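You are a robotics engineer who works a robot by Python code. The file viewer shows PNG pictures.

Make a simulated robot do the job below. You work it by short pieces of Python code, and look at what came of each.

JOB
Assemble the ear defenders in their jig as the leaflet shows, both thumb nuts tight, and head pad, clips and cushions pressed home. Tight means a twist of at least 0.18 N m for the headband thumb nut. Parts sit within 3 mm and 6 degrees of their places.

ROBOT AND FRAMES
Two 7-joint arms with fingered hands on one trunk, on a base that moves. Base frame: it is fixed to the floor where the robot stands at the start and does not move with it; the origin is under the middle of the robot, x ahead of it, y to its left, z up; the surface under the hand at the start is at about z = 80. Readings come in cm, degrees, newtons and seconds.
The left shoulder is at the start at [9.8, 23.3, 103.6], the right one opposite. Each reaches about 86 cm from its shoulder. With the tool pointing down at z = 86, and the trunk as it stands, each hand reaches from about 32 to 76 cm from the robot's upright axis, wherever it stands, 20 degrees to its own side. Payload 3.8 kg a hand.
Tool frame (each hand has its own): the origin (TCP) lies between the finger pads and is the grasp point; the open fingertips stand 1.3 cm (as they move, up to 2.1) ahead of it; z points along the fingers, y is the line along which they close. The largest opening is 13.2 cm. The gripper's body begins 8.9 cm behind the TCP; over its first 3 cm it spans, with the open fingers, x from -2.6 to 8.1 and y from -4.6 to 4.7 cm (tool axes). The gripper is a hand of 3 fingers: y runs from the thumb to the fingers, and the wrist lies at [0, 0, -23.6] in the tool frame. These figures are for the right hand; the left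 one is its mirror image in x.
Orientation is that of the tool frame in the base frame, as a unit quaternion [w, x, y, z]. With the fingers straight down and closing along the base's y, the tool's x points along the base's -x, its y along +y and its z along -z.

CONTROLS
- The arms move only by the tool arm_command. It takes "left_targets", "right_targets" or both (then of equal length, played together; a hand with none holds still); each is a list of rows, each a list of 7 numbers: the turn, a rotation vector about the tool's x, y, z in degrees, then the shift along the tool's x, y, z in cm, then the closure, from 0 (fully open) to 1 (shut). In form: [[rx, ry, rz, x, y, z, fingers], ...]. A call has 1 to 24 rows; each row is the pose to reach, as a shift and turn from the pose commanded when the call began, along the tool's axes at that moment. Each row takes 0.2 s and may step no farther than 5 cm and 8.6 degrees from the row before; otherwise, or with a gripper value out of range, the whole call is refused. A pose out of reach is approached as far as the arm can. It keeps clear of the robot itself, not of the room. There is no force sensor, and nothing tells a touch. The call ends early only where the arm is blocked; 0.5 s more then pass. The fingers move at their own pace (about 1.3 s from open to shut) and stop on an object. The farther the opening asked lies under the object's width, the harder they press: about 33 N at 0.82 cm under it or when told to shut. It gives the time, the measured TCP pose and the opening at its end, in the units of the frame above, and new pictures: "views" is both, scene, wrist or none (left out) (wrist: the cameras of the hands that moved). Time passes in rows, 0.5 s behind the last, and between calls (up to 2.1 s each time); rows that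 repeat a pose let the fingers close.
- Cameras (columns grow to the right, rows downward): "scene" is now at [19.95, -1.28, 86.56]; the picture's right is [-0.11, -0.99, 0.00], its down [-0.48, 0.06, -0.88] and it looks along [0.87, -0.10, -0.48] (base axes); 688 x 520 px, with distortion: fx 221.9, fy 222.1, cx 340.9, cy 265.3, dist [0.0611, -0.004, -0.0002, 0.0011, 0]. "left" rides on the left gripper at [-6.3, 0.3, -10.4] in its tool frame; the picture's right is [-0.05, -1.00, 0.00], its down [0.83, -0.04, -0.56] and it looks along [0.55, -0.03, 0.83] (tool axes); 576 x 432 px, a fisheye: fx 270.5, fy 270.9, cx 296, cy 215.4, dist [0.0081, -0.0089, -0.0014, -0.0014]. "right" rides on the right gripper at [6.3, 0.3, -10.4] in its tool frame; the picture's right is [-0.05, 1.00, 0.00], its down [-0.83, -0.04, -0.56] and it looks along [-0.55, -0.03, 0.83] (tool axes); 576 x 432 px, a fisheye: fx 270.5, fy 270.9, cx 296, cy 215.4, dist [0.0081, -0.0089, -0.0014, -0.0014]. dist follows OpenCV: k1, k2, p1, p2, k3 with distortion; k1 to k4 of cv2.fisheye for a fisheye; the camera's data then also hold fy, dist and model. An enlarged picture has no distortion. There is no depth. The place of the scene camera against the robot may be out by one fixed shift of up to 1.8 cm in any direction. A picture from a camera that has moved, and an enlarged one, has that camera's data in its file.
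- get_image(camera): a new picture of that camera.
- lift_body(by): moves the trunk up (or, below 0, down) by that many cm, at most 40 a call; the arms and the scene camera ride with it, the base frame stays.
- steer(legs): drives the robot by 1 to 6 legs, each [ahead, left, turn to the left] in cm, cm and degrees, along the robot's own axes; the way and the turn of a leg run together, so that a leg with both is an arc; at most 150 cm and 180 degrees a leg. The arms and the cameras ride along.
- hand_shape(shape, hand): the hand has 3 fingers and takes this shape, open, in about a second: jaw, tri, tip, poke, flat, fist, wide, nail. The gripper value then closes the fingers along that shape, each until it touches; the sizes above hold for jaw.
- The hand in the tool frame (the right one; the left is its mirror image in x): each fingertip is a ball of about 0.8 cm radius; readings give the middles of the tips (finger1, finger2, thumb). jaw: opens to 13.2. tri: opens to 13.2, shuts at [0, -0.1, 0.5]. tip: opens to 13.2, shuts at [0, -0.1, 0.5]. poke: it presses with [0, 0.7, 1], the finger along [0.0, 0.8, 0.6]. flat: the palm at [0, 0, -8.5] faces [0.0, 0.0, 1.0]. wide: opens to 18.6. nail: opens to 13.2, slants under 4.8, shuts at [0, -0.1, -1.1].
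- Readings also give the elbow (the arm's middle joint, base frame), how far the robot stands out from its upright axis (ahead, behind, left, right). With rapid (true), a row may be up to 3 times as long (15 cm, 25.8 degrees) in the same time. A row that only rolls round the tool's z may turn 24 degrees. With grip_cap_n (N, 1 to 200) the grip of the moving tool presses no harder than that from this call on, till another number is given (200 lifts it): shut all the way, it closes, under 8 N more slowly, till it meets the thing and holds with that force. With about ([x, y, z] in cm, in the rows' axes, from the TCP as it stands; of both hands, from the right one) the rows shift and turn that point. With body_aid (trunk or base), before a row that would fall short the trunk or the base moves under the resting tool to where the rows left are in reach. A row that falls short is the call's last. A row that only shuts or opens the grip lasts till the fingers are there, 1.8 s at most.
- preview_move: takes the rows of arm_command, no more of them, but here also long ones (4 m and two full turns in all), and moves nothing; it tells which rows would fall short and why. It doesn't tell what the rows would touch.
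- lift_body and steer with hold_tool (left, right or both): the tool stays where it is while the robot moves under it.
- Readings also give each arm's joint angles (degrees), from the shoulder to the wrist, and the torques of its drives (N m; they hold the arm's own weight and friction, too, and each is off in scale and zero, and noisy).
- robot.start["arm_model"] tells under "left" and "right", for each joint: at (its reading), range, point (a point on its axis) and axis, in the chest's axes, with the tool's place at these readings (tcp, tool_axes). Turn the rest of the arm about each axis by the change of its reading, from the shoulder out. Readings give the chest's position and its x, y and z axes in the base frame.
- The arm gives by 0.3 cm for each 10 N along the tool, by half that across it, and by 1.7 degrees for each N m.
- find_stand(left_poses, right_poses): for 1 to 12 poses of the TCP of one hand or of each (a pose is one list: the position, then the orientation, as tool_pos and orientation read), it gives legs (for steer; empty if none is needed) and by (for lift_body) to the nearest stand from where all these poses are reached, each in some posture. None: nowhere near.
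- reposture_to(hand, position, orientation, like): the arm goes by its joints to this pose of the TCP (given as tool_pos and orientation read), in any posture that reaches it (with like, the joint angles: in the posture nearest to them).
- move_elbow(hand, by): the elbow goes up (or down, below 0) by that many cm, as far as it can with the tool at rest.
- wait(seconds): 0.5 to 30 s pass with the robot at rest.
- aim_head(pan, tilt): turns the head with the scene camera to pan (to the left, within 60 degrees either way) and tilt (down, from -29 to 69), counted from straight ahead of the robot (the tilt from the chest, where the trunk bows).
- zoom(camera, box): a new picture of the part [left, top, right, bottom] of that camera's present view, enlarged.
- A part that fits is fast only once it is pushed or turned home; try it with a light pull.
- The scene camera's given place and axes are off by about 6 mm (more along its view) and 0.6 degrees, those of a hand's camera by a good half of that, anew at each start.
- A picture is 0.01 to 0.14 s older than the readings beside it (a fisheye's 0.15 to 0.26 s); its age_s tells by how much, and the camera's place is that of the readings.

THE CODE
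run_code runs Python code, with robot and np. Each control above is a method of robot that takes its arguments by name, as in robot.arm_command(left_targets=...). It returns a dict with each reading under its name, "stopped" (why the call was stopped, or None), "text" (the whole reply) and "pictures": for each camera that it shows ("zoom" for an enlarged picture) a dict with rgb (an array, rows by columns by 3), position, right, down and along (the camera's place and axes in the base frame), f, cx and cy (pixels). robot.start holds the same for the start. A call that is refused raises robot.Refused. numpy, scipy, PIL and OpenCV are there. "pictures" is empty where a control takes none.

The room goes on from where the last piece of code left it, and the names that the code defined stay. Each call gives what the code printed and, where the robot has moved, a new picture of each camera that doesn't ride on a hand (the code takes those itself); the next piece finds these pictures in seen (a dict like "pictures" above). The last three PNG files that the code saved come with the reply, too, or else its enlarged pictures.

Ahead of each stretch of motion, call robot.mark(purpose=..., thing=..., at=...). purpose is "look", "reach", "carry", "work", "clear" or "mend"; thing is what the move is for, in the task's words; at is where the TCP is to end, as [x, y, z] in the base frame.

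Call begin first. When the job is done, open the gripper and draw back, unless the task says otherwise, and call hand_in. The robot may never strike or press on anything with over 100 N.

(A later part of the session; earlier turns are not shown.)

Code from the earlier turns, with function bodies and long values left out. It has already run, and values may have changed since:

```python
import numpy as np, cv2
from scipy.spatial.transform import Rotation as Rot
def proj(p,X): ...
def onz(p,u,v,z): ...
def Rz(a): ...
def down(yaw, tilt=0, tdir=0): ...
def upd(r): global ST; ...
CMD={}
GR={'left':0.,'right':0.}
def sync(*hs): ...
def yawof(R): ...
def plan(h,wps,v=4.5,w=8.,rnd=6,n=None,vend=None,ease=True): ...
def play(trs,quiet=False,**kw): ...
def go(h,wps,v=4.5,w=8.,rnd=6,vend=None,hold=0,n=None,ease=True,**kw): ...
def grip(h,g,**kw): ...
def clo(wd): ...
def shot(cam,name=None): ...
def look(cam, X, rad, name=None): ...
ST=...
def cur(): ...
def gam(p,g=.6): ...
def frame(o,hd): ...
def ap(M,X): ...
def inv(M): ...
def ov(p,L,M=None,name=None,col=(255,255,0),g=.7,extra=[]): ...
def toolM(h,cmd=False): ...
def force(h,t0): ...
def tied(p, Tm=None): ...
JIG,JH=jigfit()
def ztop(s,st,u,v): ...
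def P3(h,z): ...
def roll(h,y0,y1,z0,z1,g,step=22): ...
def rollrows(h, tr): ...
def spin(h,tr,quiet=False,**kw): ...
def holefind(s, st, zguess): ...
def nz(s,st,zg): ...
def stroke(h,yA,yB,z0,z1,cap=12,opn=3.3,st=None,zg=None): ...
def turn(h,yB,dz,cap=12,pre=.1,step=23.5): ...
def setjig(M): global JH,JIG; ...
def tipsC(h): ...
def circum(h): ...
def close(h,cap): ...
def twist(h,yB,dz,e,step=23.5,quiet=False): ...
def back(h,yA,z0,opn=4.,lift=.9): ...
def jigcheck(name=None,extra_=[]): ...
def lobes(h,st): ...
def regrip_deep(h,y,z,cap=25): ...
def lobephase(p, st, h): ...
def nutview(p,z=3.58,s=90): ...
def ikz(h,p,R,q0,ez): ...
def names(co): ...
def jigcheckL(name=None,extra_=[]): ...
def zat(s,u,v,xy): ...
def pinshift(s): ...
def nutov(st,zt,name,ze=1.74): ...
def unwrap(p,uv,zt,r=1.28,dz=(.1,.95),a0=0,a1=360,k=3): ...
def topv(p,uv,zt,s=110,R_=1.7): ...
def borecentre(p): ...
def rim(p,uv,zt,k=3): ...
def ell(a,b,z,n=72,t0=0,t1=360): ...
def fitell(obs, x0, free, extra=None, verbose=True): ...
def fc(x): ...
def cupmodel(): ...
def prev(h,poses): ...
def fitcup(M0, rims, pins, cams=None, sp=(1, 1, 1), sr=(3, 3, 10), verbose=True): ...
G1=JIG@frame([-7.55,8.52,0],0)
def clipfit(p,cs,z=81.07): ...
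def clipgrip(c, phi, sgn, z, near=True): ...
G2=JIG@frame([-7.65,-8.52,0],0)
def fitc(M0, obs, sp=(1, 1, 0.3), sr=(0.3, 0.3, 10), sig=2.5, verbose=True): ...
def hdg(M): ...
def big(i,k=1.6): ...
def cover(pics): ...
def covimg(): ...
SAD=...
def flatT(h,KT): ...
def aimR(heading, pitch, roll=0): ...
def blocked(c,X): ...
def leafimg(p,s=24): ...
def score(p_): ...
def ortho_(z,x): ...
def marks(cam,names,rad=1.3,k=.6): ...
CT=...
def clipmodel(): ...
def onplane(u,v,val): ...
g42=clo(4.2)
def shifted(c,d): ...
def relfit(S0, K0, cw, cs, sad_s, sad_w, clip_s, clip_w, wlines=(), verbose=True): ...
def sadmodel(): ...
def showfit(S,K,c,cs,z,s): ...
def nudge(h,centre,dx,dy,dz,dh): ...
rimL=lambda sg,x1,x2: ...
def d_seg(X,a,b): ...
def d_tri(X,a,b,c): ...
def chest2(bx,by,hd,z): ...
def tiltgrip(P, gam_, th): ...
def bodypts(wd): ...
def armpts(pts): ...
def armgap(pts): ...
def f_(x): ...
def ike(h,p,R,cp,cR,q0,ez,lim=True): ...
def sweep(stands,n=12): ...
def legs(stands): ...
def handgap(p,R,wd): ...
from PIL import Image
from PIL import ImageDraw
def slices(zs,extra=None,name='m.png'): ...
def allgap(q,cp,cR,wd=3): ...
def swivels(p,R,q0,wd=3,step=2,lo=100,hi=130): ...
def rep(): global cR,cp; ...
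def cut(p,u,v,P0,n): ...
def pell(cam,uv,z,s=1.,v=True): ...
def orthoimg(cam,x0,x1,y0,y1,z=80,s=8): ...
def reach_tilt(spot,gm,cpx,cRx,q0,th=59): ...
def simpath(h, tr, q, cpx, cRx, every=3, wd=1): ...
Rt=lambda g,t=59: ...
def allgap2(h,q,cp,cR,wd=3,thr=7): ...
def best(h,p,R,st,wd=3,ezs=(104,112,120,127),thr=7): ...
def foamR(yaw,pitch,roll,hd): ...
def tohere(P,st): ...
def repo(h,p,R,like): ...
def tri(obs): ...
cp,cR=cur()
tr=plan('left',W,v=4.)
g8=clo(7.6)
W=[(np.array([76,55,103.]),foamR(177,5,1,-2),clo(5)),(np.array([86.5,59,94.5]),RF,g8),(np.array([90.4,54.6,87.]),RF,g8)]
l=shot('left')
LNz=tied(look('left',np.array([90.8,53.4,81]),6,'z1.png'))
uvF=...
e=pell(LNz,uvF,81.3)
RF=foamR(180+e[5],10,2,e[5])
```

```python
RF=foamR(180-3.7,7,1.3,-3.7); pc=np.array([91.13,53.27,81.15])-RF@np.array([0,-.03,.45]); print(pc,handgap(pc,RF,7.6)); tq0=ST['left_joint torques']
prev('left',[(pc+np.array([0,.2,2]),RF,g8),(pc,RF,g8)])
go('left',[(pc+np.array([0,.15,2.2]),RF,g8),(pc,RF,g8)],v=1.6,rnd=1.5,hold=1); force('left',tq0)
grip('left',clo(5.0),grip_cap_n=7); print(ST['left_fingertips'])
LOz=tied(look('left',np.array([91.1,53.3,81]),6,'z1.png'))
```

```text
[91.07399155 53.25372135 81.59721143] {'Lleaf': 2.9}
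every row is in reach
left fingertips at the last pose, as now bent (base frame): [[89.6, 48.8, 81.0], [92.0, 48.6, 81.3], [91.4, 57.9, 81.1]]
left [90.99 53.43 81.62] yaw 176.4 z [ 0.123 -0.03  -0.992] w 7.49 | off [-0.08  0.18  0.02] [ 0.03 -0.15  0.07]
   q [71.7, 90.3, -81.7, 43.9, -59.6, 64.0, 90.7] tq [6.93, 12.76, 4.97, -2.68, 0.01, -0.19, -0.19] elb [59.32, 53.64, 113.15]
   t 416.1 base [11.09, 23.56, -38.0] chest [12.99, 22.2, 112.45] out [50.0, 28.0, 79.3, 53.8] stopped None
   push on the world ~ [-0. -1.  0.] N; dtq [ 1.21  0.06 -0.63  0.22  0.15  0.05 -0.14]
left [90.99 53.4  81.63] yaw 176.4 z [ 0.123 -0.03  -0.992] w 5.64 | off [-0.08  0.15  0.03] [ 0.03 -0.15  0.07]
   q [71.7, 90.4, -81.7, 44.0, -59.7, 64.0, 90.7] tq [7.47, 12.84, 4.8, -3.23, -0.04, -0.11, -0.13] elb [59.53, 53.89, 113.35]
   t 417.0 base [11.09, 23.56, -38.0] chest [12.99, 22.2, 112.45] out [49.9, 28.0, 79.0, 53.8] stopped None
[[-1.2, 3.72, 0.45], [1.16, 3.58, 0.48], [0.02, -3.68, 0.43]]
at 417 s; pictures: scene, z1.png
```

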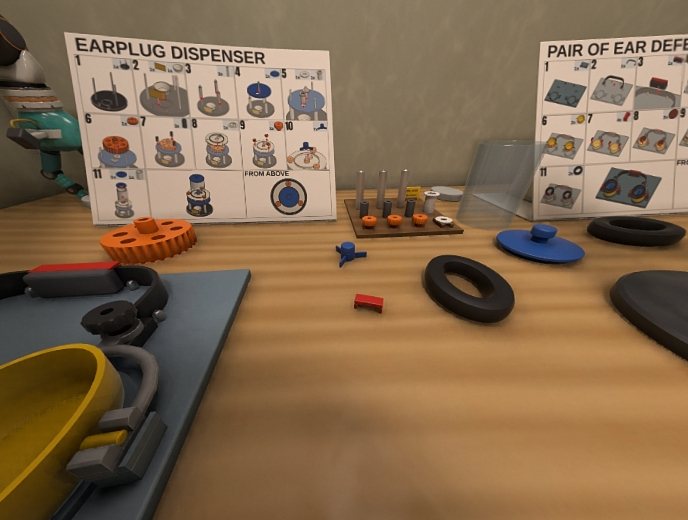

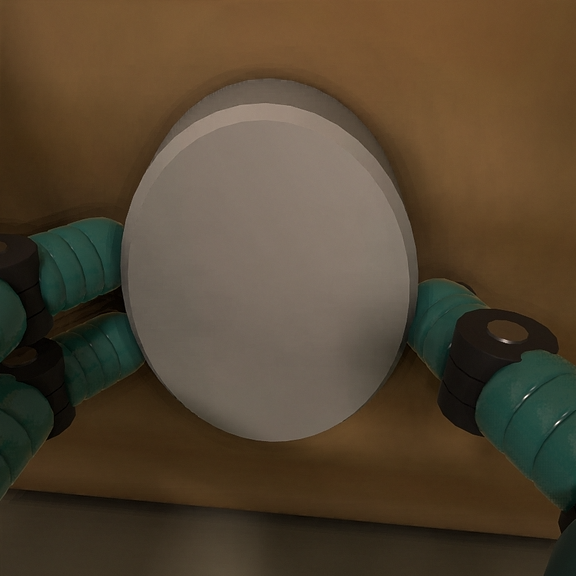

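```python
robot.mark(purpose='carry',thing='foam',at=[70.,55.,99.]); gF=GR['left']
go('left',[(pc+np.array([0,.1,1.2]),RF,gF),(pc+np.array([-.3,1.0,4.5]),RF,gF)],v=1.6,rnd=1.5,hold=2); print(ST['left_fingertips'])
Tm=toolM('left',True); LPz=tied(look('left',ap(Tm,np.array([0,0,.3])),6,'z1.png'))
W=[(np.array([86,59,93.5]),RF,gF),(np.array([78,58,98.]),RF,gF),(np.array([70,55,99.]),RF,gF)]
tr=plan('left',W,v=4.); cp,cR=cur(); q=simpath('left',tr,np.array(ST['left_joint angles']),cp,cR,every=1,wd=6); prev('left',tr[:24])
```

```text
left [90.74 54.31 86.05] yaw 176.3 z [ 0.113 -0.03  -0.993] w 5.55 | off [-0.03  0.06 -0.05] [ 0.05  0.42 -0.06]
   q [75.3, 94.3, -80.7, 45.5, -61.9, 69.2, 90.9] tq [7.05, 11.65, 4.88, -3.54, -0.08, -0.16, -0.18] elb [58.67, 54.77, 115.62]
   t 418.5 base [11.09, 23.56, -38.0] chest [12.99, 22.2, 112.45] out [49.0, 28.0, 79.6, 53.8] stopped None
[[-1.2, 3.62, 0.48], [1.16, 3.58, 0.48], [0.02, -3.68, 0.43]]
[90. 55. 88.] [ 75.  98. -81.  50. -62.  69.  92.] elb [ 58.  56. 117.] err 0.0 {'Lleaf': 3.2}
[88. 57. 90.] [ 75. 104. -80.  56. -61.  70.  92.] elb [ 56.  58. 119.] err 0.0 {'lwall': 6.9, 'Lleaf': 3.2}
[86. 58. 93.] [ 76. 110. -80.  62. -61.  71.  93.] elb [ 54.  60. 121.] err 0.0 {'lwall': 5.7, 'Lleaf': 4.6}
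[83. 59. 95.] [ 76. 117. -79.  71. -61.  71.  95.] elb [ 51.  62. 123.] err 0.0 {'lwall': 5.8, 'Lleaf': 5.1}
[80. 58. 97.] [ 76. 124. -79.  81. -61.  70.  99.] elb [ 48.  63. 125.] err 0.0 {'lwall': 6.6, 'Lleaf': 6.6}
[76. 57. 98.] [ 76. 131. -78.  91. -61.  70. 103.] elb [ 45.  64. 127.] err 0.0 {'lwall': 6.2}
[73. 56. 99.] [ 77. 136. -78.  99. -62.  68. 106.] elb [ 42.  64. 128.] err 0.0 {'lwall': 6.0}
[71. 55. 99.] [ 77. 139. -77. 105. -62.  67. 108.] elb [ 41.  65. 129.] err 0.0 {'lwall': 6.0}
[70. 55. 99.] [ 77. 141. -77. 108. -62.  67. 110.] elb [ 39.  65. 129.] err 0.0 {'lwall': 6.0}
every row is in reach
left fingertips at the last pose, as now bent (base frame): [[68.7, 51.4, 98.5], [71.0, 51.3, 98.8], [70.3, 58.6, 98.6]]
at 419 s; pictures: scene, z1.png
```

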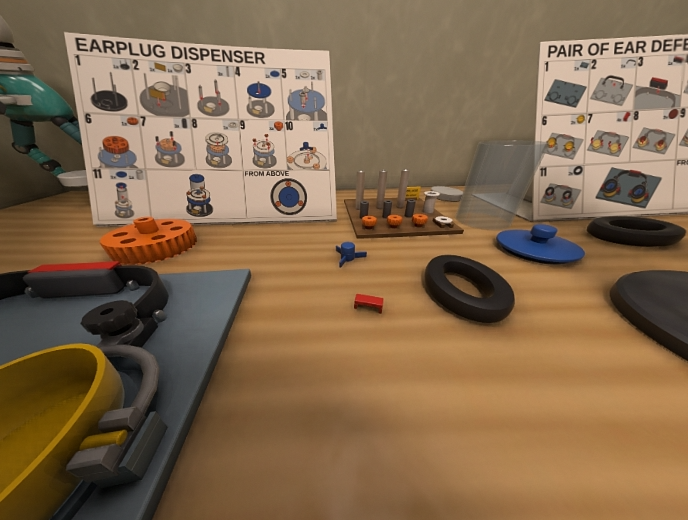

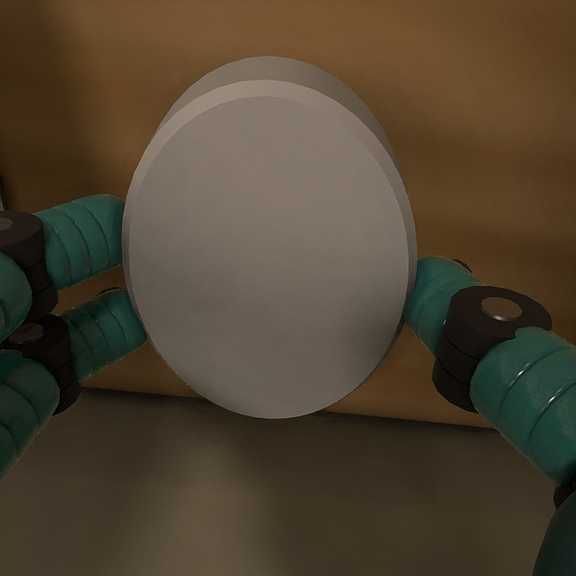

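```python
go('left',W,v=4.,hold=0); rep()
SE=(7.5,14.5,7)
# right arm and head ride along; the left tool will be held in place
sweep([SE]); 
b0=np.array(ST['robot x, y, heading']); q=np.array(ST['left_joint angles']); Lg=legs([SE])[0]; print(Lg)
for t in np.linspace(0,1,6):
    st=b0+(np.array(SE)-b0)*t; c1,c2=chest2(*st,112.3); q=simpath('left',[(CMD['left'][0],RF,0)]*2,q,c1,c2,every=5,wd=6)
```

```text
left [70.05 54.98 99.12] yaw 176.4 z [ 0.119 -0.028 -0.993] w 5.55 | off [ 0.05 -0.02  0.12] [0.15 0.07 0.07]
   q [78.5, 140.7, -77.4, 107.6, -62.6, 68.3, 110.2] tq [-0.96, 5.71, 6.63, -3.54, 0.06, -0.03, -0.13] elb [39.4, 64.72, 128.99]
   t 420.7 base [11.09, 23.56, -38.0] chest [12.96, 22.11, 112.22] out [47.2, 28.0, 67.4, 53.8] stopped None
None [70.05, 54.98, 99.12] q [ 78. 141. -77. 108. -63.  68. 110.] elbow [39.4, 64.72, 128.99] chest [12.96, 22.11, 112.22] {'lwall': 5.9}
{('left', 'lwall'): (-4.7, [8.0, 15.0, 3.0])}
[-1.0654269728384433, -9.943482637061056, 45.0]
[70. 55. 99.] [ 79. 140. -78. 107. -63.  68. 110.] elb [ 39.  65. 129.] err 0.0 {'lwall': 5.9}
[70. 55. 99.] [ 79. 140. -78. 107. -63.  68. 110.] elb [ 39.  65. 129.] err 0.0 {'lwall': 5.9}
[70. 55. 99.] [ 81. 126. -69. 101. -68.  74. 113.] elb [ 39.  66. 126.] err 0.0 {'lwall': 4.5}
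[70. 55. 99.] [ 81. 126. -69. 101. -68.  74. 113.] elb [ 39.  66. 126.] err 0.0 {'lwall': 4.5}
[70. 55. 99.] [ 86. 109. -64.  93. -75.  82. 113.] elb [ 39.  67. 122.] err 0.0 {'lwall': 4.1}
[70. 55. 99.] [ 86. 109. -64.  93. -75.  82. 113.] elb [ 39.  67. 122.] err 0.0 {'lwall': 4.1}
[70. 55. 99.] [ 94.  93. -64.  82. -81.  88. 111.] elb [ 39.  65. 119.] err 0.0 {'lwall': 5.5}
[70. 55. 99.] [ 94.  93. -64.  82. -81.  88. 111.] elb [ 39.  65. 119.] err 0.0 {'lwall': 5.5}
[70. 55. 99.] [101.  76. -66.  68. -85.  91. 105.] elb [ 38.  62. 118.] err 0.0 {}
[70. 55. 99.] [101.  76. -66.  68. -85.  91. 105.] elb [ 38.  62. 118.] err 0.0 {}
[70. 55. 99.] [108.  57. -68.  48. -88.  92.  94.] elb [ 38.  57. 118.] err 0.0 {}
[70. 55. 99.] [108.  57. -68.  48. -88.  92.  94.] elb [ 38.  57. 118.] err 0.0 {}
at 421 s; pictures: scene
```

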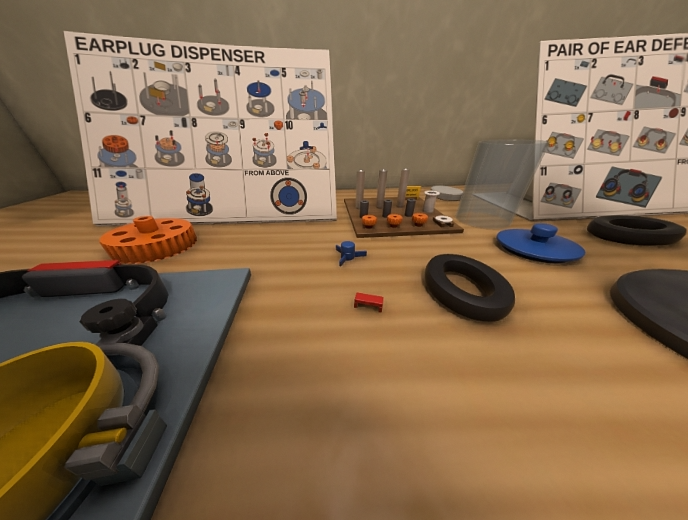

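```python
robot.mark(purpose='reach',thing='clip',at=[45.5,8.,81.4])
r=upd(robot.steer(legs=[Lg],hold_tool='left')); sync('left','right'); rep(); print(ST['robot x, y, heading'],ST['right_tool_pos'],ST['right_elbow'],ST['right_joint angles'],yawof(CMD['right'][1]),ST['left_gripper_width'])
r_=shot('right'); Image.fromarray(r_['rgb']).resize((1152,864)).save('l.png')
```

```text
None [70.32, 54.77, 98.92] q [104.  56. -61.  49. -94.  95.  96.] elbow [38.05, 57.4, 116.41] chest [9.9, 15.03, 112.25] {}
[7.33, 14.68, 6.5] [50.17, -1.98, 105.28] [42.11, -27.96, 116.45] [94.9, 71.8, -38.5, 118.1, 107.9, -112.8, 89.9] -100.55027493873405 5.52
at 428 s; pictures: scene, l.png
```

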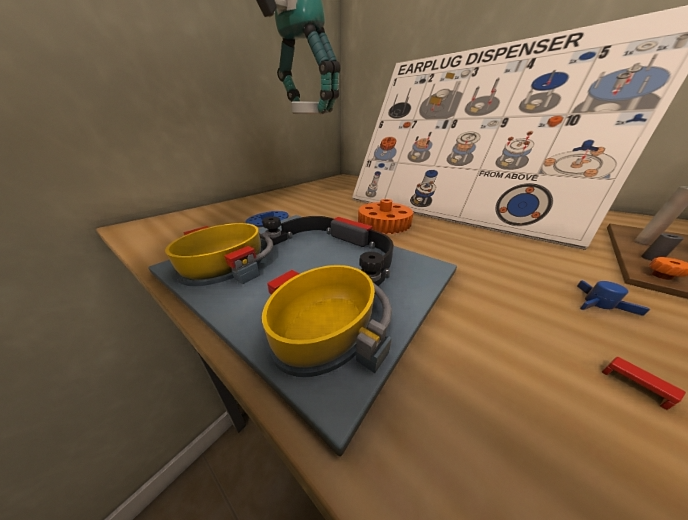

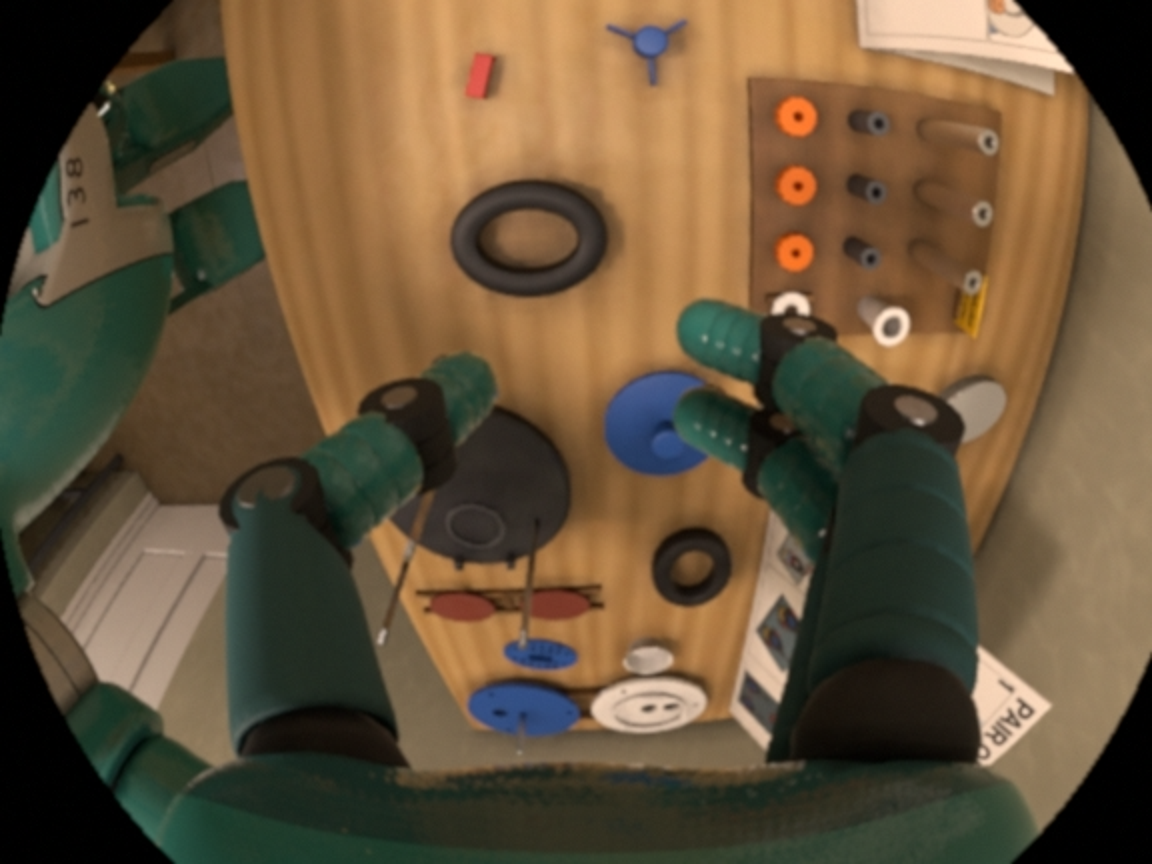

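```python
RA=tied(r_); RAk=tied(look('right',np.array([45.5,8,80.5]),3,'z1.png')); RAc=tied(look('right',np.array([45,-3,81]),7,'z2.png'))
print({k:(v[:3,3].round(2),round(hdg(v),1)) for k,v in SAD.items()}); print(G1.round(2),G2.round(2),JIG.round(2) if hasattr(JIG,'round') else JIG)
```

```text
# relfit (S0, K0, cw, cs, sad_s, sad_w, clip_s, clip_w, wlines=(), verbose=True) ('np', 'array', 'least_squares', 'zeros', 'x', 'inv', 'print', 'round', 'sqrt', 'fun', 'mean', 'degrees', 'Rot', 'from_matrix', 'as_rotvec') (None, <code object parts at 0x7f8bdf3957d0, file "<string>", line 3>, (0.08, 0.05, 0.05, 0.5, 1, 1, 1, 8, 8, 8, 0.4, 0.4, 0.15), <code object f at 0x56325b4beff0, file "<string>", line 5>, 13, 'saddle', 4, 2, 'cam', 10, 'rms %.1f', 3)
# down (yaw, tilt=0, tdir=0) ('np', 'array', 'sin', 'radians', 'cos', 'Rv', 'Rz', 'R0') (None, 0)
# clo (wd) () (None, 1, 13.2)
# go (h, wps, v=4.5, w=8.0, rnd=6, vend=None, hold=0, n=None, ease=True, **kw) ('plan', 'play') (None, -1)
# plan (h, wps, v=4.5, w=8.0, rnd=6, n=None, vend=None, ease=True) ('dense', 'np', 'linalg', 'norm', 'diff', 'degrees', 'inv', 'magnitude', 'cumsum', 'full', 'len', 'float', 'minimum', 'sqrt', 'min', 'r_', 'maximum', 'abs', 'max', 'int', 'ceil', 'clip', 'searchsorted', 'arange', 'as_matrix') (None, 0, ('axis',), 1, -1, 4, 2, 2.4, 4.5, 3, 3.6, 0.2)
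# grip (h, g, **kw) ('play', 'CMD') (None, 0, 1)
{'Lo': (array([39.61, 50.66, 82.94]), -6.6), 'Li': (array([38.53, 41.38, 82.94]), -6.6), 'Ri': (array([37.52, 33.81, 82.94]), -6.6), 'Ro': (array([36.44, 24.53, 82.94]), -6.6)}
[[ 0.99  0.12  0.   39.08]
 [-0.12  0.99 -0.   46.02]
 [-0.    0.    1.   80.99]
 [ 0.    0.    0.    1.  ]] [[ 0.99  0.12  0.   37.01]
 [-0.12  0.99 -0.   29.11]
 [-0.    0.    1.   80.99]
 [ 0.    0.    0.    1.  ]] [[ 0.99  0.12  0.   45.59]
 [-0.12  0.99 -0.   36.69]
 [-0.    0.    1.   80.99]
 [ 0.    0.    0.    1.  ]]
at 428 s; pictures: z1.png, z2.png
```

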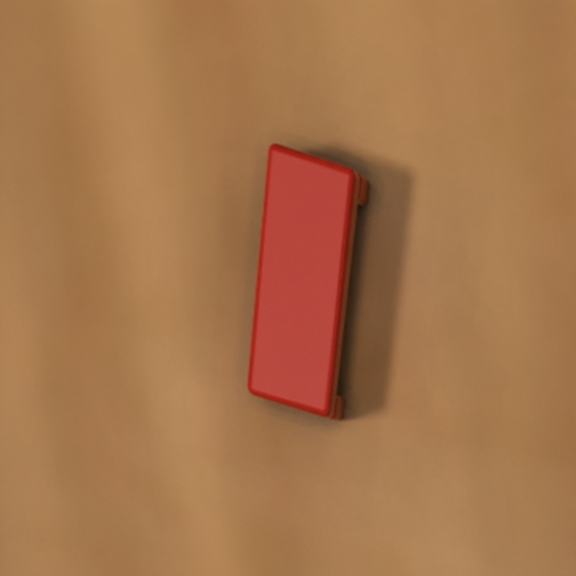

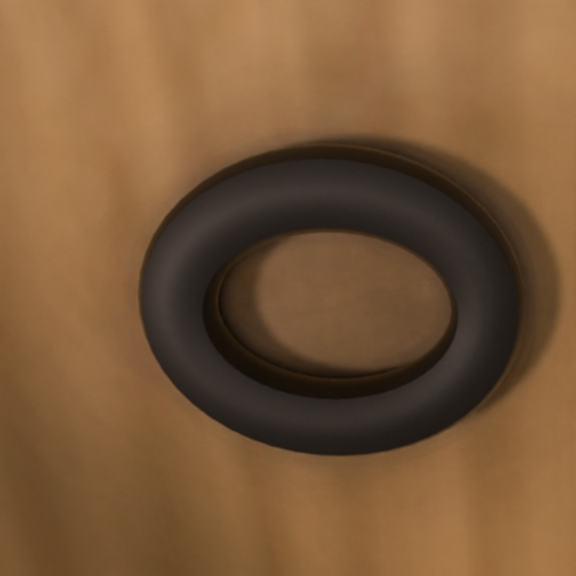

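```python
Mk=fitc(frame([45.5,8,80],63),[(RAk,CT[n],uv) for n,uv in[('fl',(271,143)),('fr',(357,171)),('nl',(247,391)),('nr',(330,418))]],sp=(1,1,.1))
ck=Mk[:3,3]; phi=hdg(Mk)-180; pk,Rk=clipgrip(ck,phi,-1,81.35,True); print(pk,yawof(Rk))
W=[(np.array([47.5,3,96.]),down(-45),g42),(pk+np.array([0,0,4.]),Rk,g42)]
tr=plan('right',W,v=4.5); cp,cR=cur(); simpath('right',tr,np.array(ST['right_joint angles']),cp,cR,every=3,wd=4); prev('right',tr[:24]+[(pk,Rk,g42)])
```

```text
fit [ 0.14 -0.23 -0.01 -0.    0.   -1.18] +- [0.02 0.03 0.1  0.3  0.3  0.6 ] res [1.2 0.9 0.7 0. ] -> [45.76  8.02 79.99] hd 61.8
[45.17658594  8.14711935 81.35      ] -12.183016761851507
[ 50.  -1. 104.] [  96.   72.  -42.  119.  107. -110.   83.] elb [ 42. -28. 117.] err 0.0 {}
[ 49.   1. 100.] [  93.   69.  -44.  124.  103. -107.   64.] elb [ 43. -27. 115.] err 0.0 {}
[48.  3. 96.] [  89.   65.  -46.  127.   98. -105.   45.] elb [ 44. -26. 112.] err 0.0 {}
[46.  6. 89.] [  84.   57.  -54.  128.   86. -100.   28.] elb [ 45. -23. 108.] err 0.0 {}
[45.  8. 85.] [ 82.  53. -59. 128.  80. -98.  19.] elb [ 46. -22. 105.] err 0.0 {'rods': 6.4}
every row is in reach
right fingertips at the last pose, as now bent (base frame): [[44.5, 11.2, 80.9], [46.9, 10.8, 80.9], [44.4, 5.3, 81.0]]
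at 428 s; pictures: scene
```

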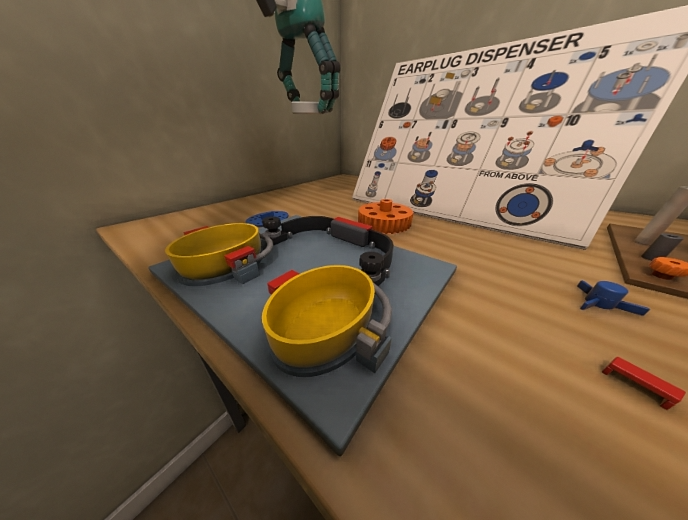

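```python
def repr_(h='right'):
    global cp,cR
    cp,cR=cur(); print('   gaps',allgap2(h,np.array(ST[h+'_joint angles']),cp,cR,ST[h+'_gripper_width']))
play({'right':tr+[tr[-1]]*2}); repr_()
RBk=tied(look('right',ck+np.array([0,0,.5]),3,'z1.png')); SBk=look('scene',ck+np.array([0,0,1.5]),4,'z2.png')
```

```text
right [45.13  8.13 85.47] yaw -12.3 z [-0.002  0.004 -1.   ] w 4.14 | off [-0.05 -0.02  0.12] [ 0.24  0.09 -0.1 ]
   q [85.5, 54.4, -63.0, 127.8, 81.3, -94.4, 19.3] tq [15.93, 2.6, 7.7, 1.66, 0.1, 0.05, 0.17] elb [45.94, -21.76, 107.27]
   t 430.5 base [7.33, 14.68, 6.5] chest [9.83, 15.01, 112.3] out [69.6, 28.0, 45.1, 47.0] stopped None
   gaps {}
at 430 s; pictures: scene, z1.png, z2.png
```

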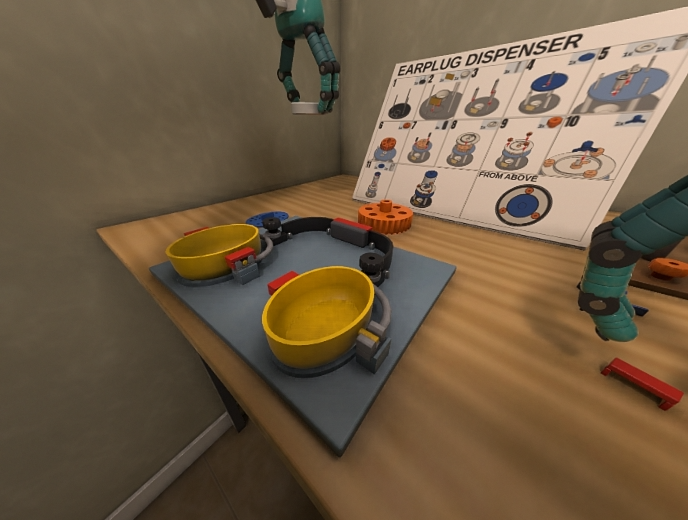

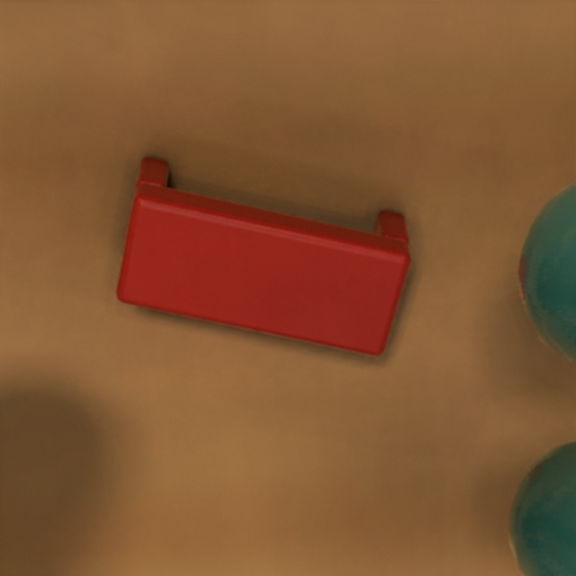

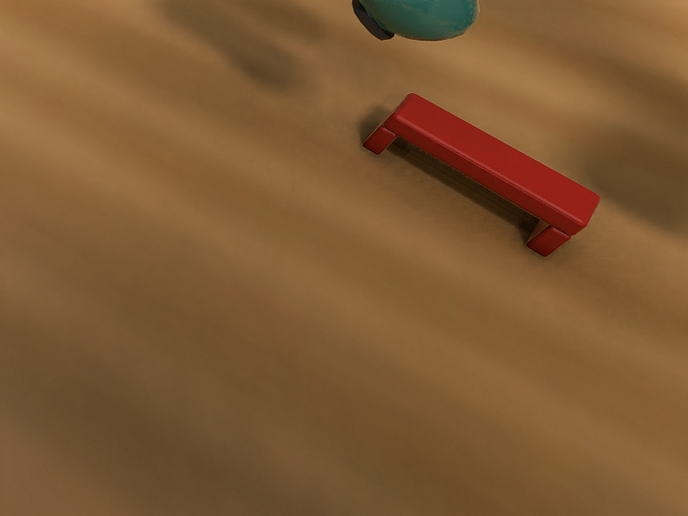

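```python
oB=[(RBk,CT[n],uv) for n,uv in[('fl',(410,254)),('nl',(137,197)),('nr',(117,300)),('fr',(384,356)),('flb',(404,212)),('nlb',(142,157))]]
Mk=fitc(Mk,oB,sp=(1,1,.5)); Mk2=fitc(frame([45.7,8,79.85],62),oB,sp=(1,1,.05))
Tm=toolM('right',True); im=Image.fromarray(RBk['rgb']); d=ImageDraw.Draw(im)
for x_ in ap(Tm,np.array(ST['right_fingertips'])):
    u=proj(RBk,x_); rr=abs(.8*RBk['f']/((x_-np.array(RBk['position']))@np.array(RBk['along']))); d.ellipse([u[0]-rr,u[1]-rr,u[0]+rr,u[1]+rr],outline=(255,255,0))
im.save('z1.png')
```

```text
fit [ 0.13  0.13 -0.13  0.08  0.03  0.95] +- [0.01 0.04 0.1  0.29 0.29 0.43] res [2.5 2.9 2.3 2.1 1.8 1.9] -> [45.71  8.19 79.86] hd 62.8
fit [0.18 0.08 0.   0.08 0.03 0.77] +- [0.01 0.02 0.05 0.29 0.29 0.43] res [2.4 2.8 2.3 2.2 1.7 2. ] -> [45.72  8.19 79.85] hd 62.8
at 430 s; pictures: z1.png
```

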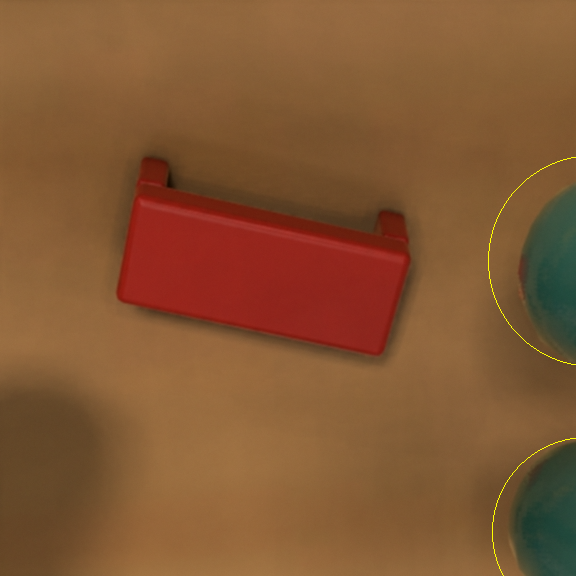

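```python
ck=Mk[:3,3]; pk,Rk=clipgrip(ck+np.array([0,-.05,0]),hdg(Mk)-180,-1,81.27,True); tq0=ST['right_joint torques']
go('right',[(pk+np.array([0,0,1.5]),Rk,g42),(pk,Rk,g42)],v=1.5,rnd=1,hold=1); force('right',tq0); repr_()
grip('right',clo(1.9),grip_cap_n=8); print(ST['right_fingertips'])
RCk=tied(look('right',ck+np.array([0,0,.7]),3,'z1.png')); SCk=look('scene',ck+np.array([0,0,.5]),4,'z2.png')
```

```text
right [44.92  8.34 81.47] yaw -11.5 z [ 0.002  0.004 -1.   ] w 4.16 | off [-0.2   0.08  0.2 ] [ 0.22 -0.14 -0.24]
   q [81.6, 52.9, -66.3, 126.3, 75.0, -91.6, 17.5] tq [15.07, 2.33, 7.19, 2.32, -0.02, 0.1, 0.1] elb [45.35, -21.73, 105.15]
   t 431.7 base [7.33, 14.68, 6.5] chest [9.81, 15.01, 112.3] out [69.6, 28.0, 45.1, 46.7] stopped None
   push on the world ~ [ 0.  0. -2.] N; dtq [-0.86 -0.27 -0.51  0.66 -0.12  0.05 -0.07]
   gaps {'rods': 6.0}
right [45.03  8.35 81.37] yaw -11.6 z [ 0.002  0.004 -1.   ] w 2.88 | off [-0.09  0.09  0.1 ] [ 0.22 -0.14 -0.36]
   q [81.5, 52.9, -66.4, 126.3, 74.8, -91.6, 17.5] tq [15.14, 2.79, 6.94, 2.93, 0.15, 0.06, 0.12] elb [45.4, -21.9, 104.79]
   t 432.6 base [7.33, 14.68, 6.5] chest [9.83, 15.02, 112.29] out [69.6, 28.0, 45.1, 46.7] stopped None
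[[1.23, 1.8, 0.33], [-1.2, 2.18, 0.42], [-0.09, -1.91, 0.33]]
at 433 s; pictures: scene, z1.png, z2.png
```

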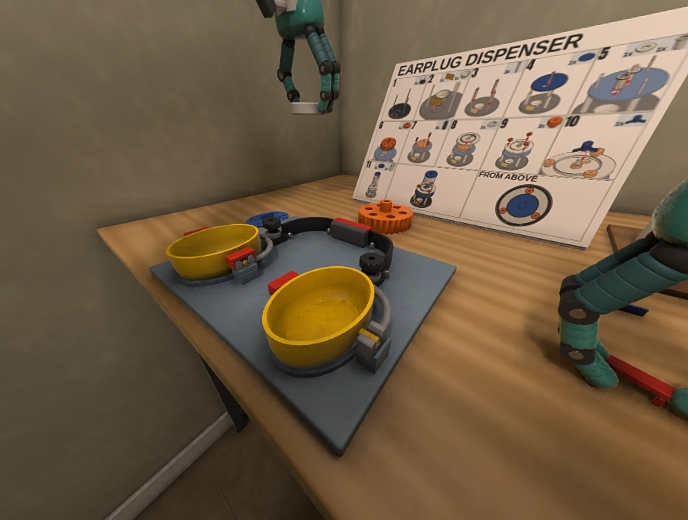

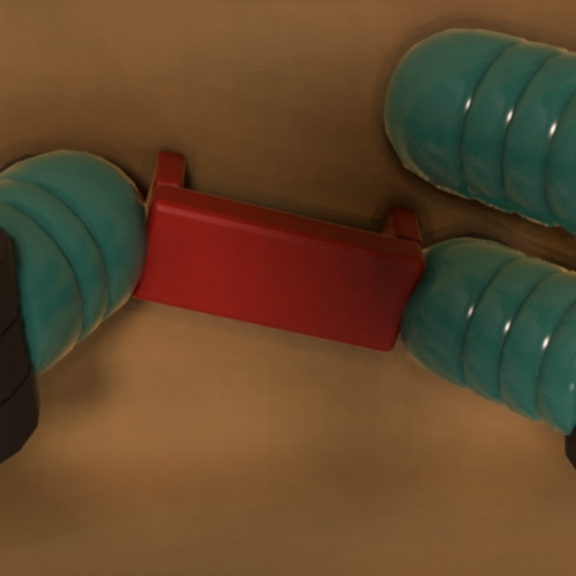

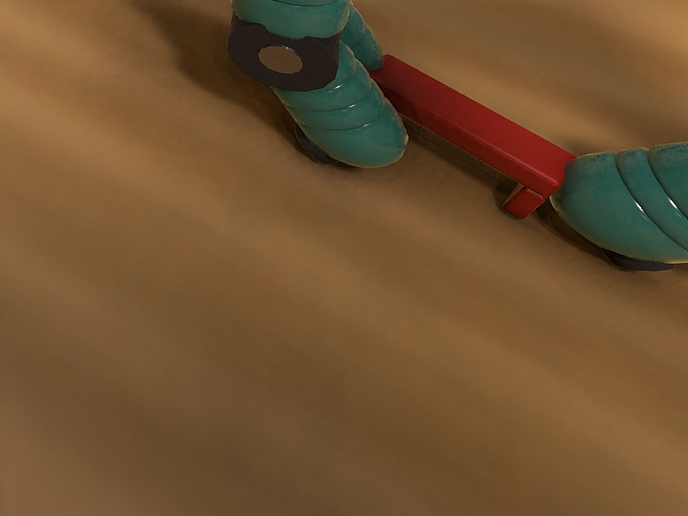

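```python
gc=GR['right']; KT=inv(toolM('right',True))@Mk
Sg=SAD['Ro']@frame([0,0,0],180); Tg=Sg@inv(KT); pR,RR=Tg[:3,3],Tg[:3,:3]; print(pR,yawof(RR))
robot.mark(purpose='carry',thing='clip',at=pR.round(1).tolist())
W=[(pk+np.array([0,0,2.5]),Rk,gc),(np.array([41,16,89.]),down(45),gc),(pR+np.array([0,-.3,4.]),RR,gc),(pR+np.array([0,0,2.5]),RR,gc)]
tr=plan('right',W,v=4.,rnd=3); print(len(tr)); prev('right',tr[:24]); 
play({'right':tr+[tr[-1]]*2}); repr_()
c_=SAD['Ro'][:3,3]+np.array([0,0,1.3]); RDk=tied(look('right',c_,3.6,'z1.png')); SDk=look('scene',c_,3.6,'z2.png')
```

```text
[36.58311885 23.95711664 84.34527552] 99.365506260568
16
every row is in reach
right fingertips at the last pose, as now bent (base frame): [[34.9, 22.5, 86.5], [34.1, 24.8, 86.5], [38.3, 24.3, 86.6]]
right [36.39 23.96 86.76] yaw 99.3 z [-0.     0.006 -1.   ] w 2.07 | off [-0.19  0.   -0.09] [ 0.24 -0.   -0.03]
   q [99.8, 24.0, -71.1, 117.6, 82.3, -95.2, -69.3] tq [17.53, 0.44, 7.96, 0.96, 0.03, 0.1, 0.16] elb [48.85, -3.38, 107.85]
   t 436.4 base [7.33, 14.68, 6.5] chest [9.83, 15.01, 112.29] out [69.6, 28.0, 45.1, 31.2] stopped None
   gaps {}
at 436 s; pictures: scene, z1.png, z2.png
```

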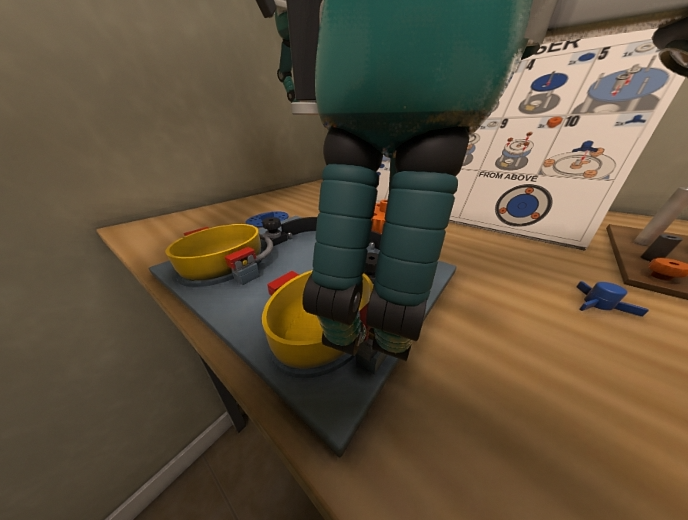

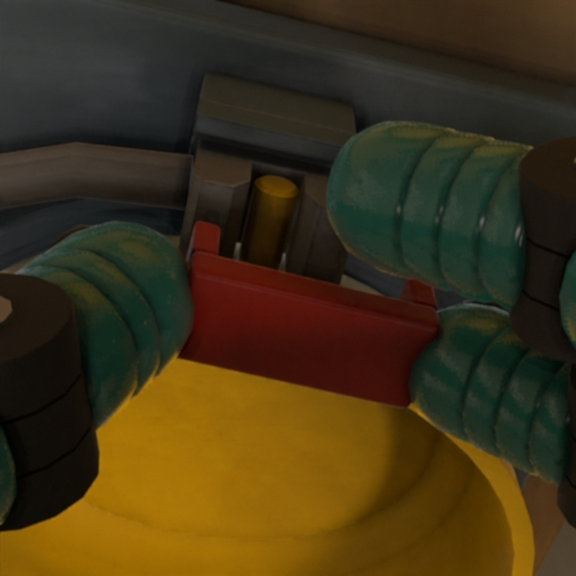

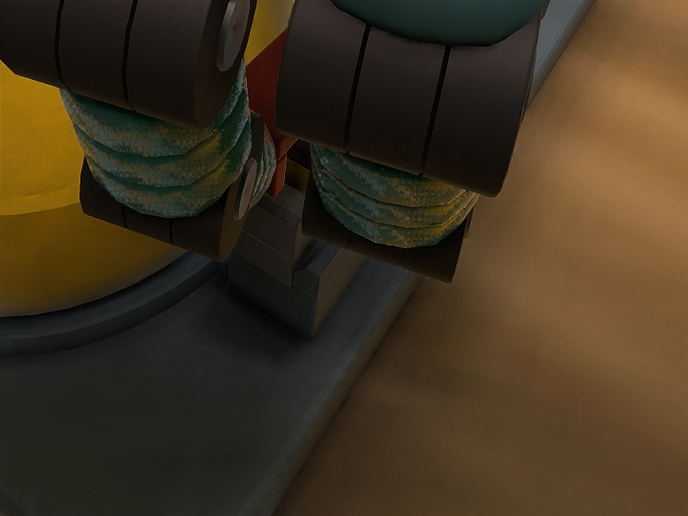

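```python
Tm=toolM('right',True); Know=Tm@KT
RDk=tied(look('right',c_,2.6)); 
im=ov(RDk,sadmodel(),SAD['Ro']@frame([0,0,-.1],0),extra=[(ap(Know,l_),(0,255,255)) for l_ in clipmodel()]); Image.fromarray(im).resize((1152,1152),Image.BICUBIC).save('z1.png')
Image.fromarray(gam(RDk,.55)).resize((1152,1152),Image.BICUBIC).save('z2.png')
RD=tied(shot('right')); im=ov(RD,cupmodel(),G2@frame([0,0,0],0),extra=[(ap(G1,l_),(255,255,0)) for l_ in cupmodel()]); Image.fromarray(im).resize((1152,864),Image.BICUBIC).save('z3.png')
```

```text
at 436 s; pictures: z1.png, z2.png, z3.png
```

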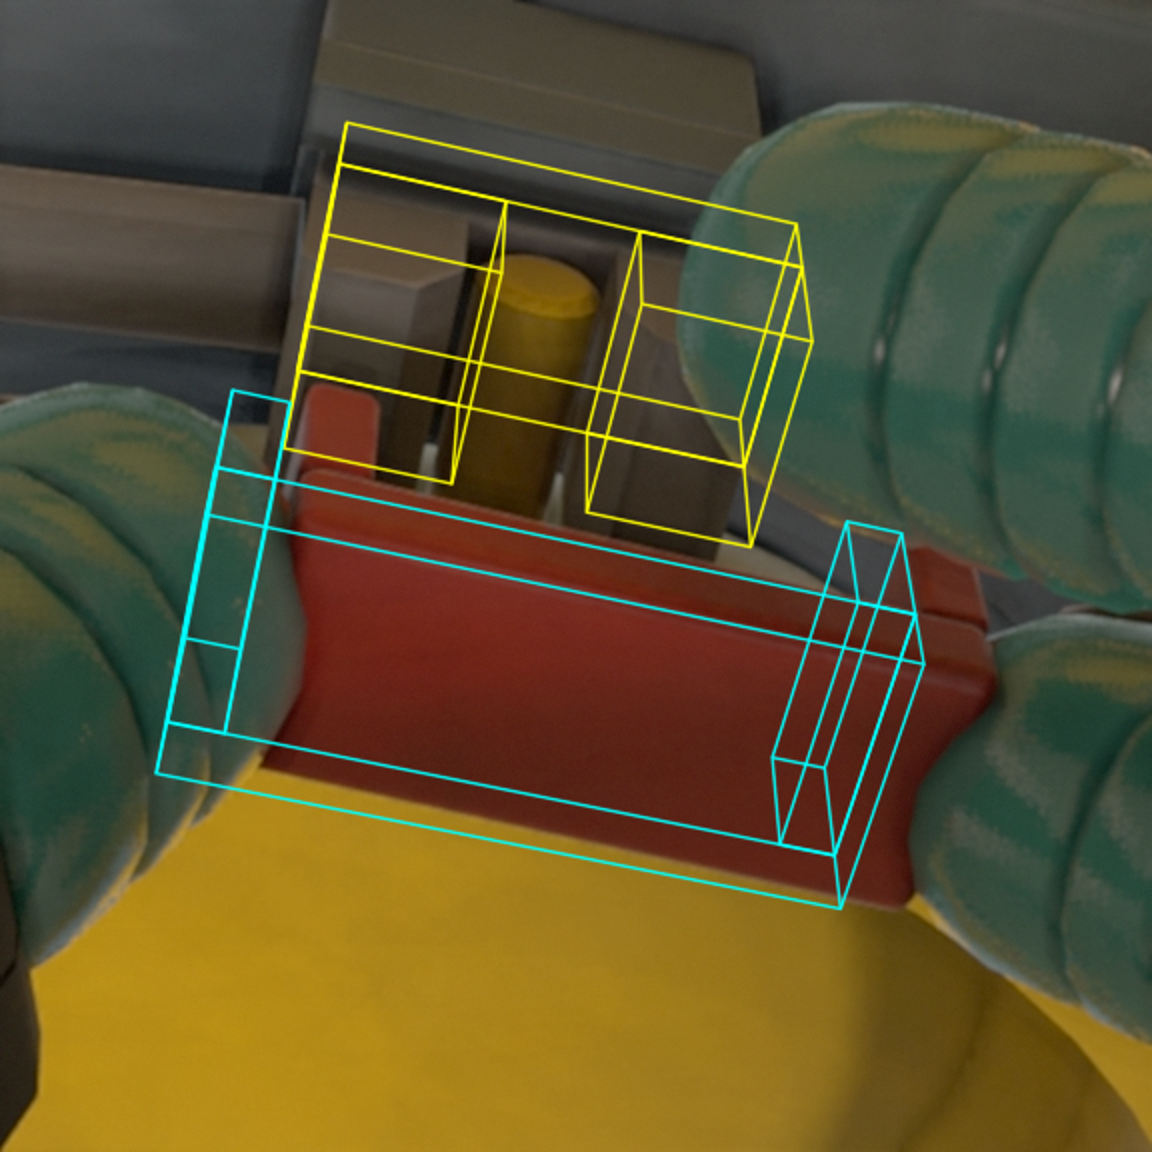

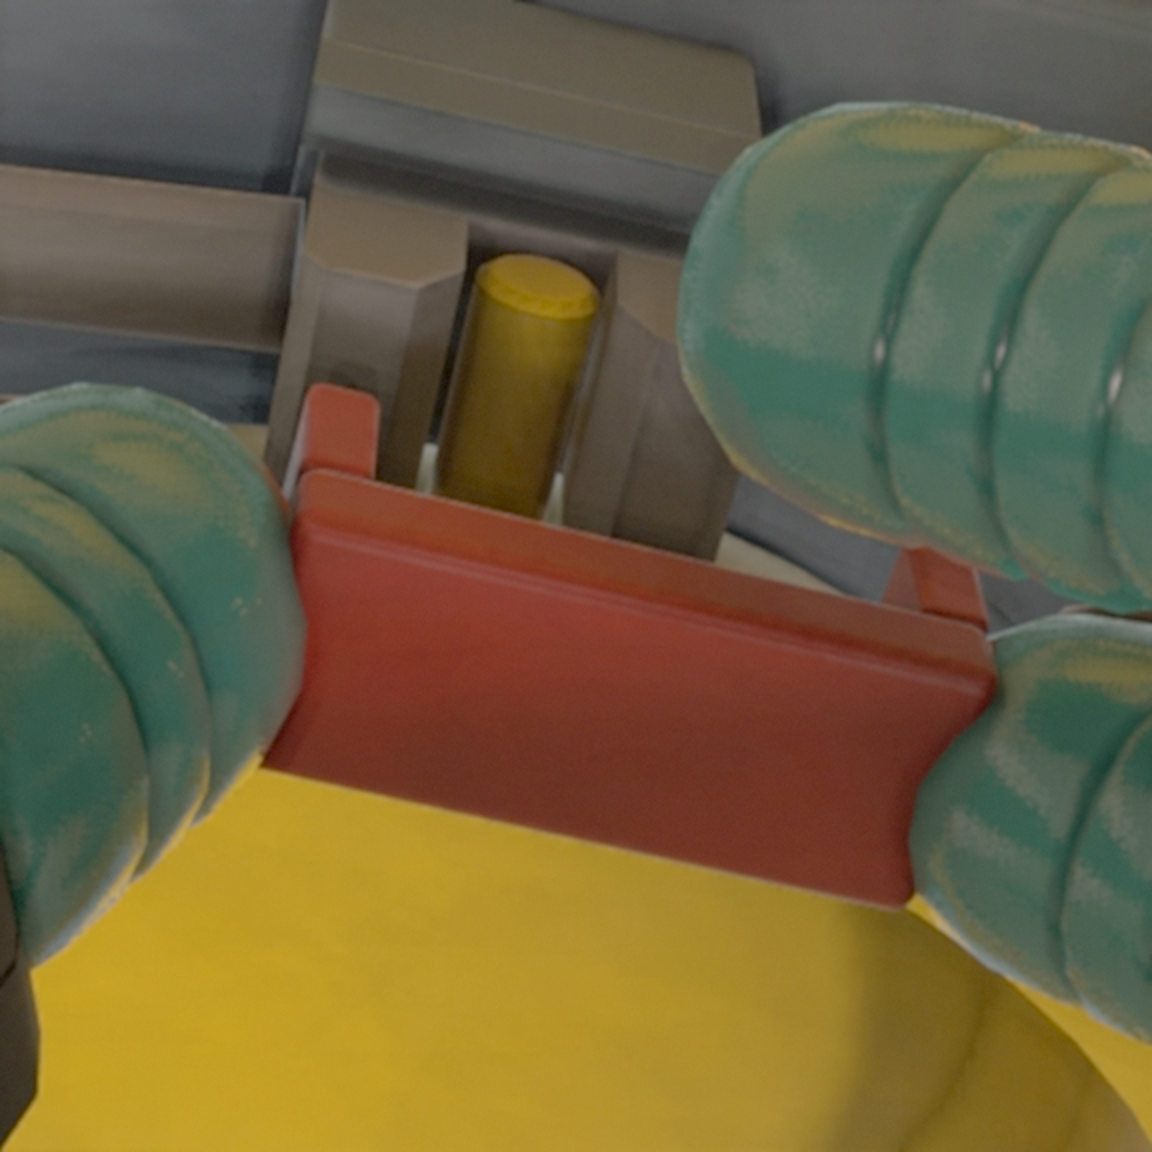

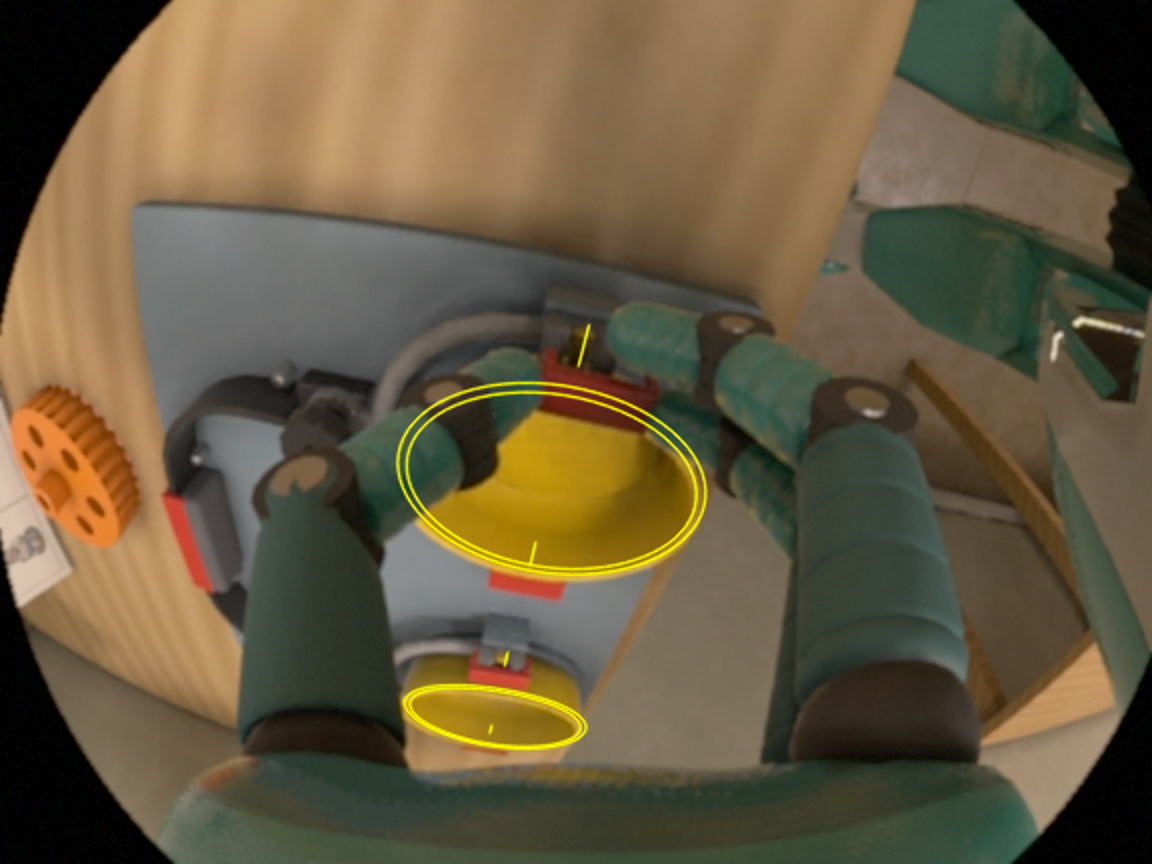

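```python
h2=lambda u:(u[0]/2,u[1]/2)
Kf=fitc(Know,[(RDk,CT[n],h2(uv)) for n,uv in[('fl',(997,690)),('nl',(292,535)),('fr',(905,912)),('nlb',(312,382)),('nlbi',(381,396)),('flb',(977,562)),('flbi',(910,545))]],sp=(1,1,.15),sr=(5,3,5))
so=[((.335,-.56,-.15),(468,222)),((1.16,-.56,-.15),(316,187)),((-.335,-.56,-.15),(618,252)),((.56,-.56,.72),(415,289)),((-.56,-.56,.72),(662,342)),((.98,-.56,.72),(328,271))]
for dz in(0,-.1,-.2):
    Sf=fitc(SAD['Ro']@frame([0,0,dz],0),[(RDk,X_,h2(uv)) for X_,uv in so],sp=(1,1,.02),sr=(.5,.5,1.)); rel=inv(Sf)@Kf; print('   clip in saddle',rel[:3,3].round(2),np.degrees(Rot.from_matrix(rel[:3,:3]@Rz(180)).as_rotvec()).round(1))
Sf=fitc(SAD['Ro']@frame([0,0,-.1],0),[(RDk,X_,h2(uv)) for X_,uv in so],sp=(1,1,.3),sr=(.5,.5,1.))
RDc=tied(look('right',G2[:3,3]+np.array([0,0,3]),7,'z2.png'))
im=ov(RDk,sadmodel(),Sf,extra=[(ap(Kf,l_),(0,255,255)) for l_ in clipmodel()]); Image.fromarray(im).resize((1152,1152),Image.BICUBIC).save('z1.png')
```

```text
fit [ 0.31  0.03 -0.06  4.32  0.66 -2.39] +- [0.02 0.03 0.06 1.01 0.9  0.6 ] res [2.5 4.7 5.2 4.  5.1 5.4 6.1] -> [36.12 24.54 85.38] hd 171.0
fit [ 0.11  0.11  0.   -0.23  0.18  0.25] +- [0.01 0.01 0.02 0.47 0.46 0.69] res [4.2 3.7 4.  3.5 2.8 2.5] -> [36.57 24.63 82.94] hd -6.4
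   clip in saddle [-0.44 -0.15  2.44] [-4.1 -0.8 -2.7]
fit [ 0.11  0.15  0.   -0.26  0.18  0.25] +- [0.01 0.01 0.02 0.47 0.46 0.69] res [4.2 3.2 4.5 3.7 3.5 3. ] -> [36.56 24.67 82.84] hd -6.4
   clip in saddle [-0.43 -0.19  2.53] [-4.1 -0.8 -2.7]
fit [ 0.1   0.2   0.   -0.28  0.17  0.25] +- [0.01 0.01 0.02 0.47 0.46 0.7 ] res [4.2 2.8 4.9 3.8 4.2 3.4] -> [36.56 24.72 82.74] hd -6.4
   clip in saddle [-0.42 -0.24  2.63] [-4.  -0.8 -2.7]
fit [ 0.12  0.05  0.25 -0.2   0.19  0.26] +- [0.02 0.07 0.17 0.47 0.46 0.69] res [4.2 4.5 3.3 3.2 1.7 1.9] -> [36.57 24.57 83.09] hd -6.4
at 436 s; pictures: z2.png, z1.png
```

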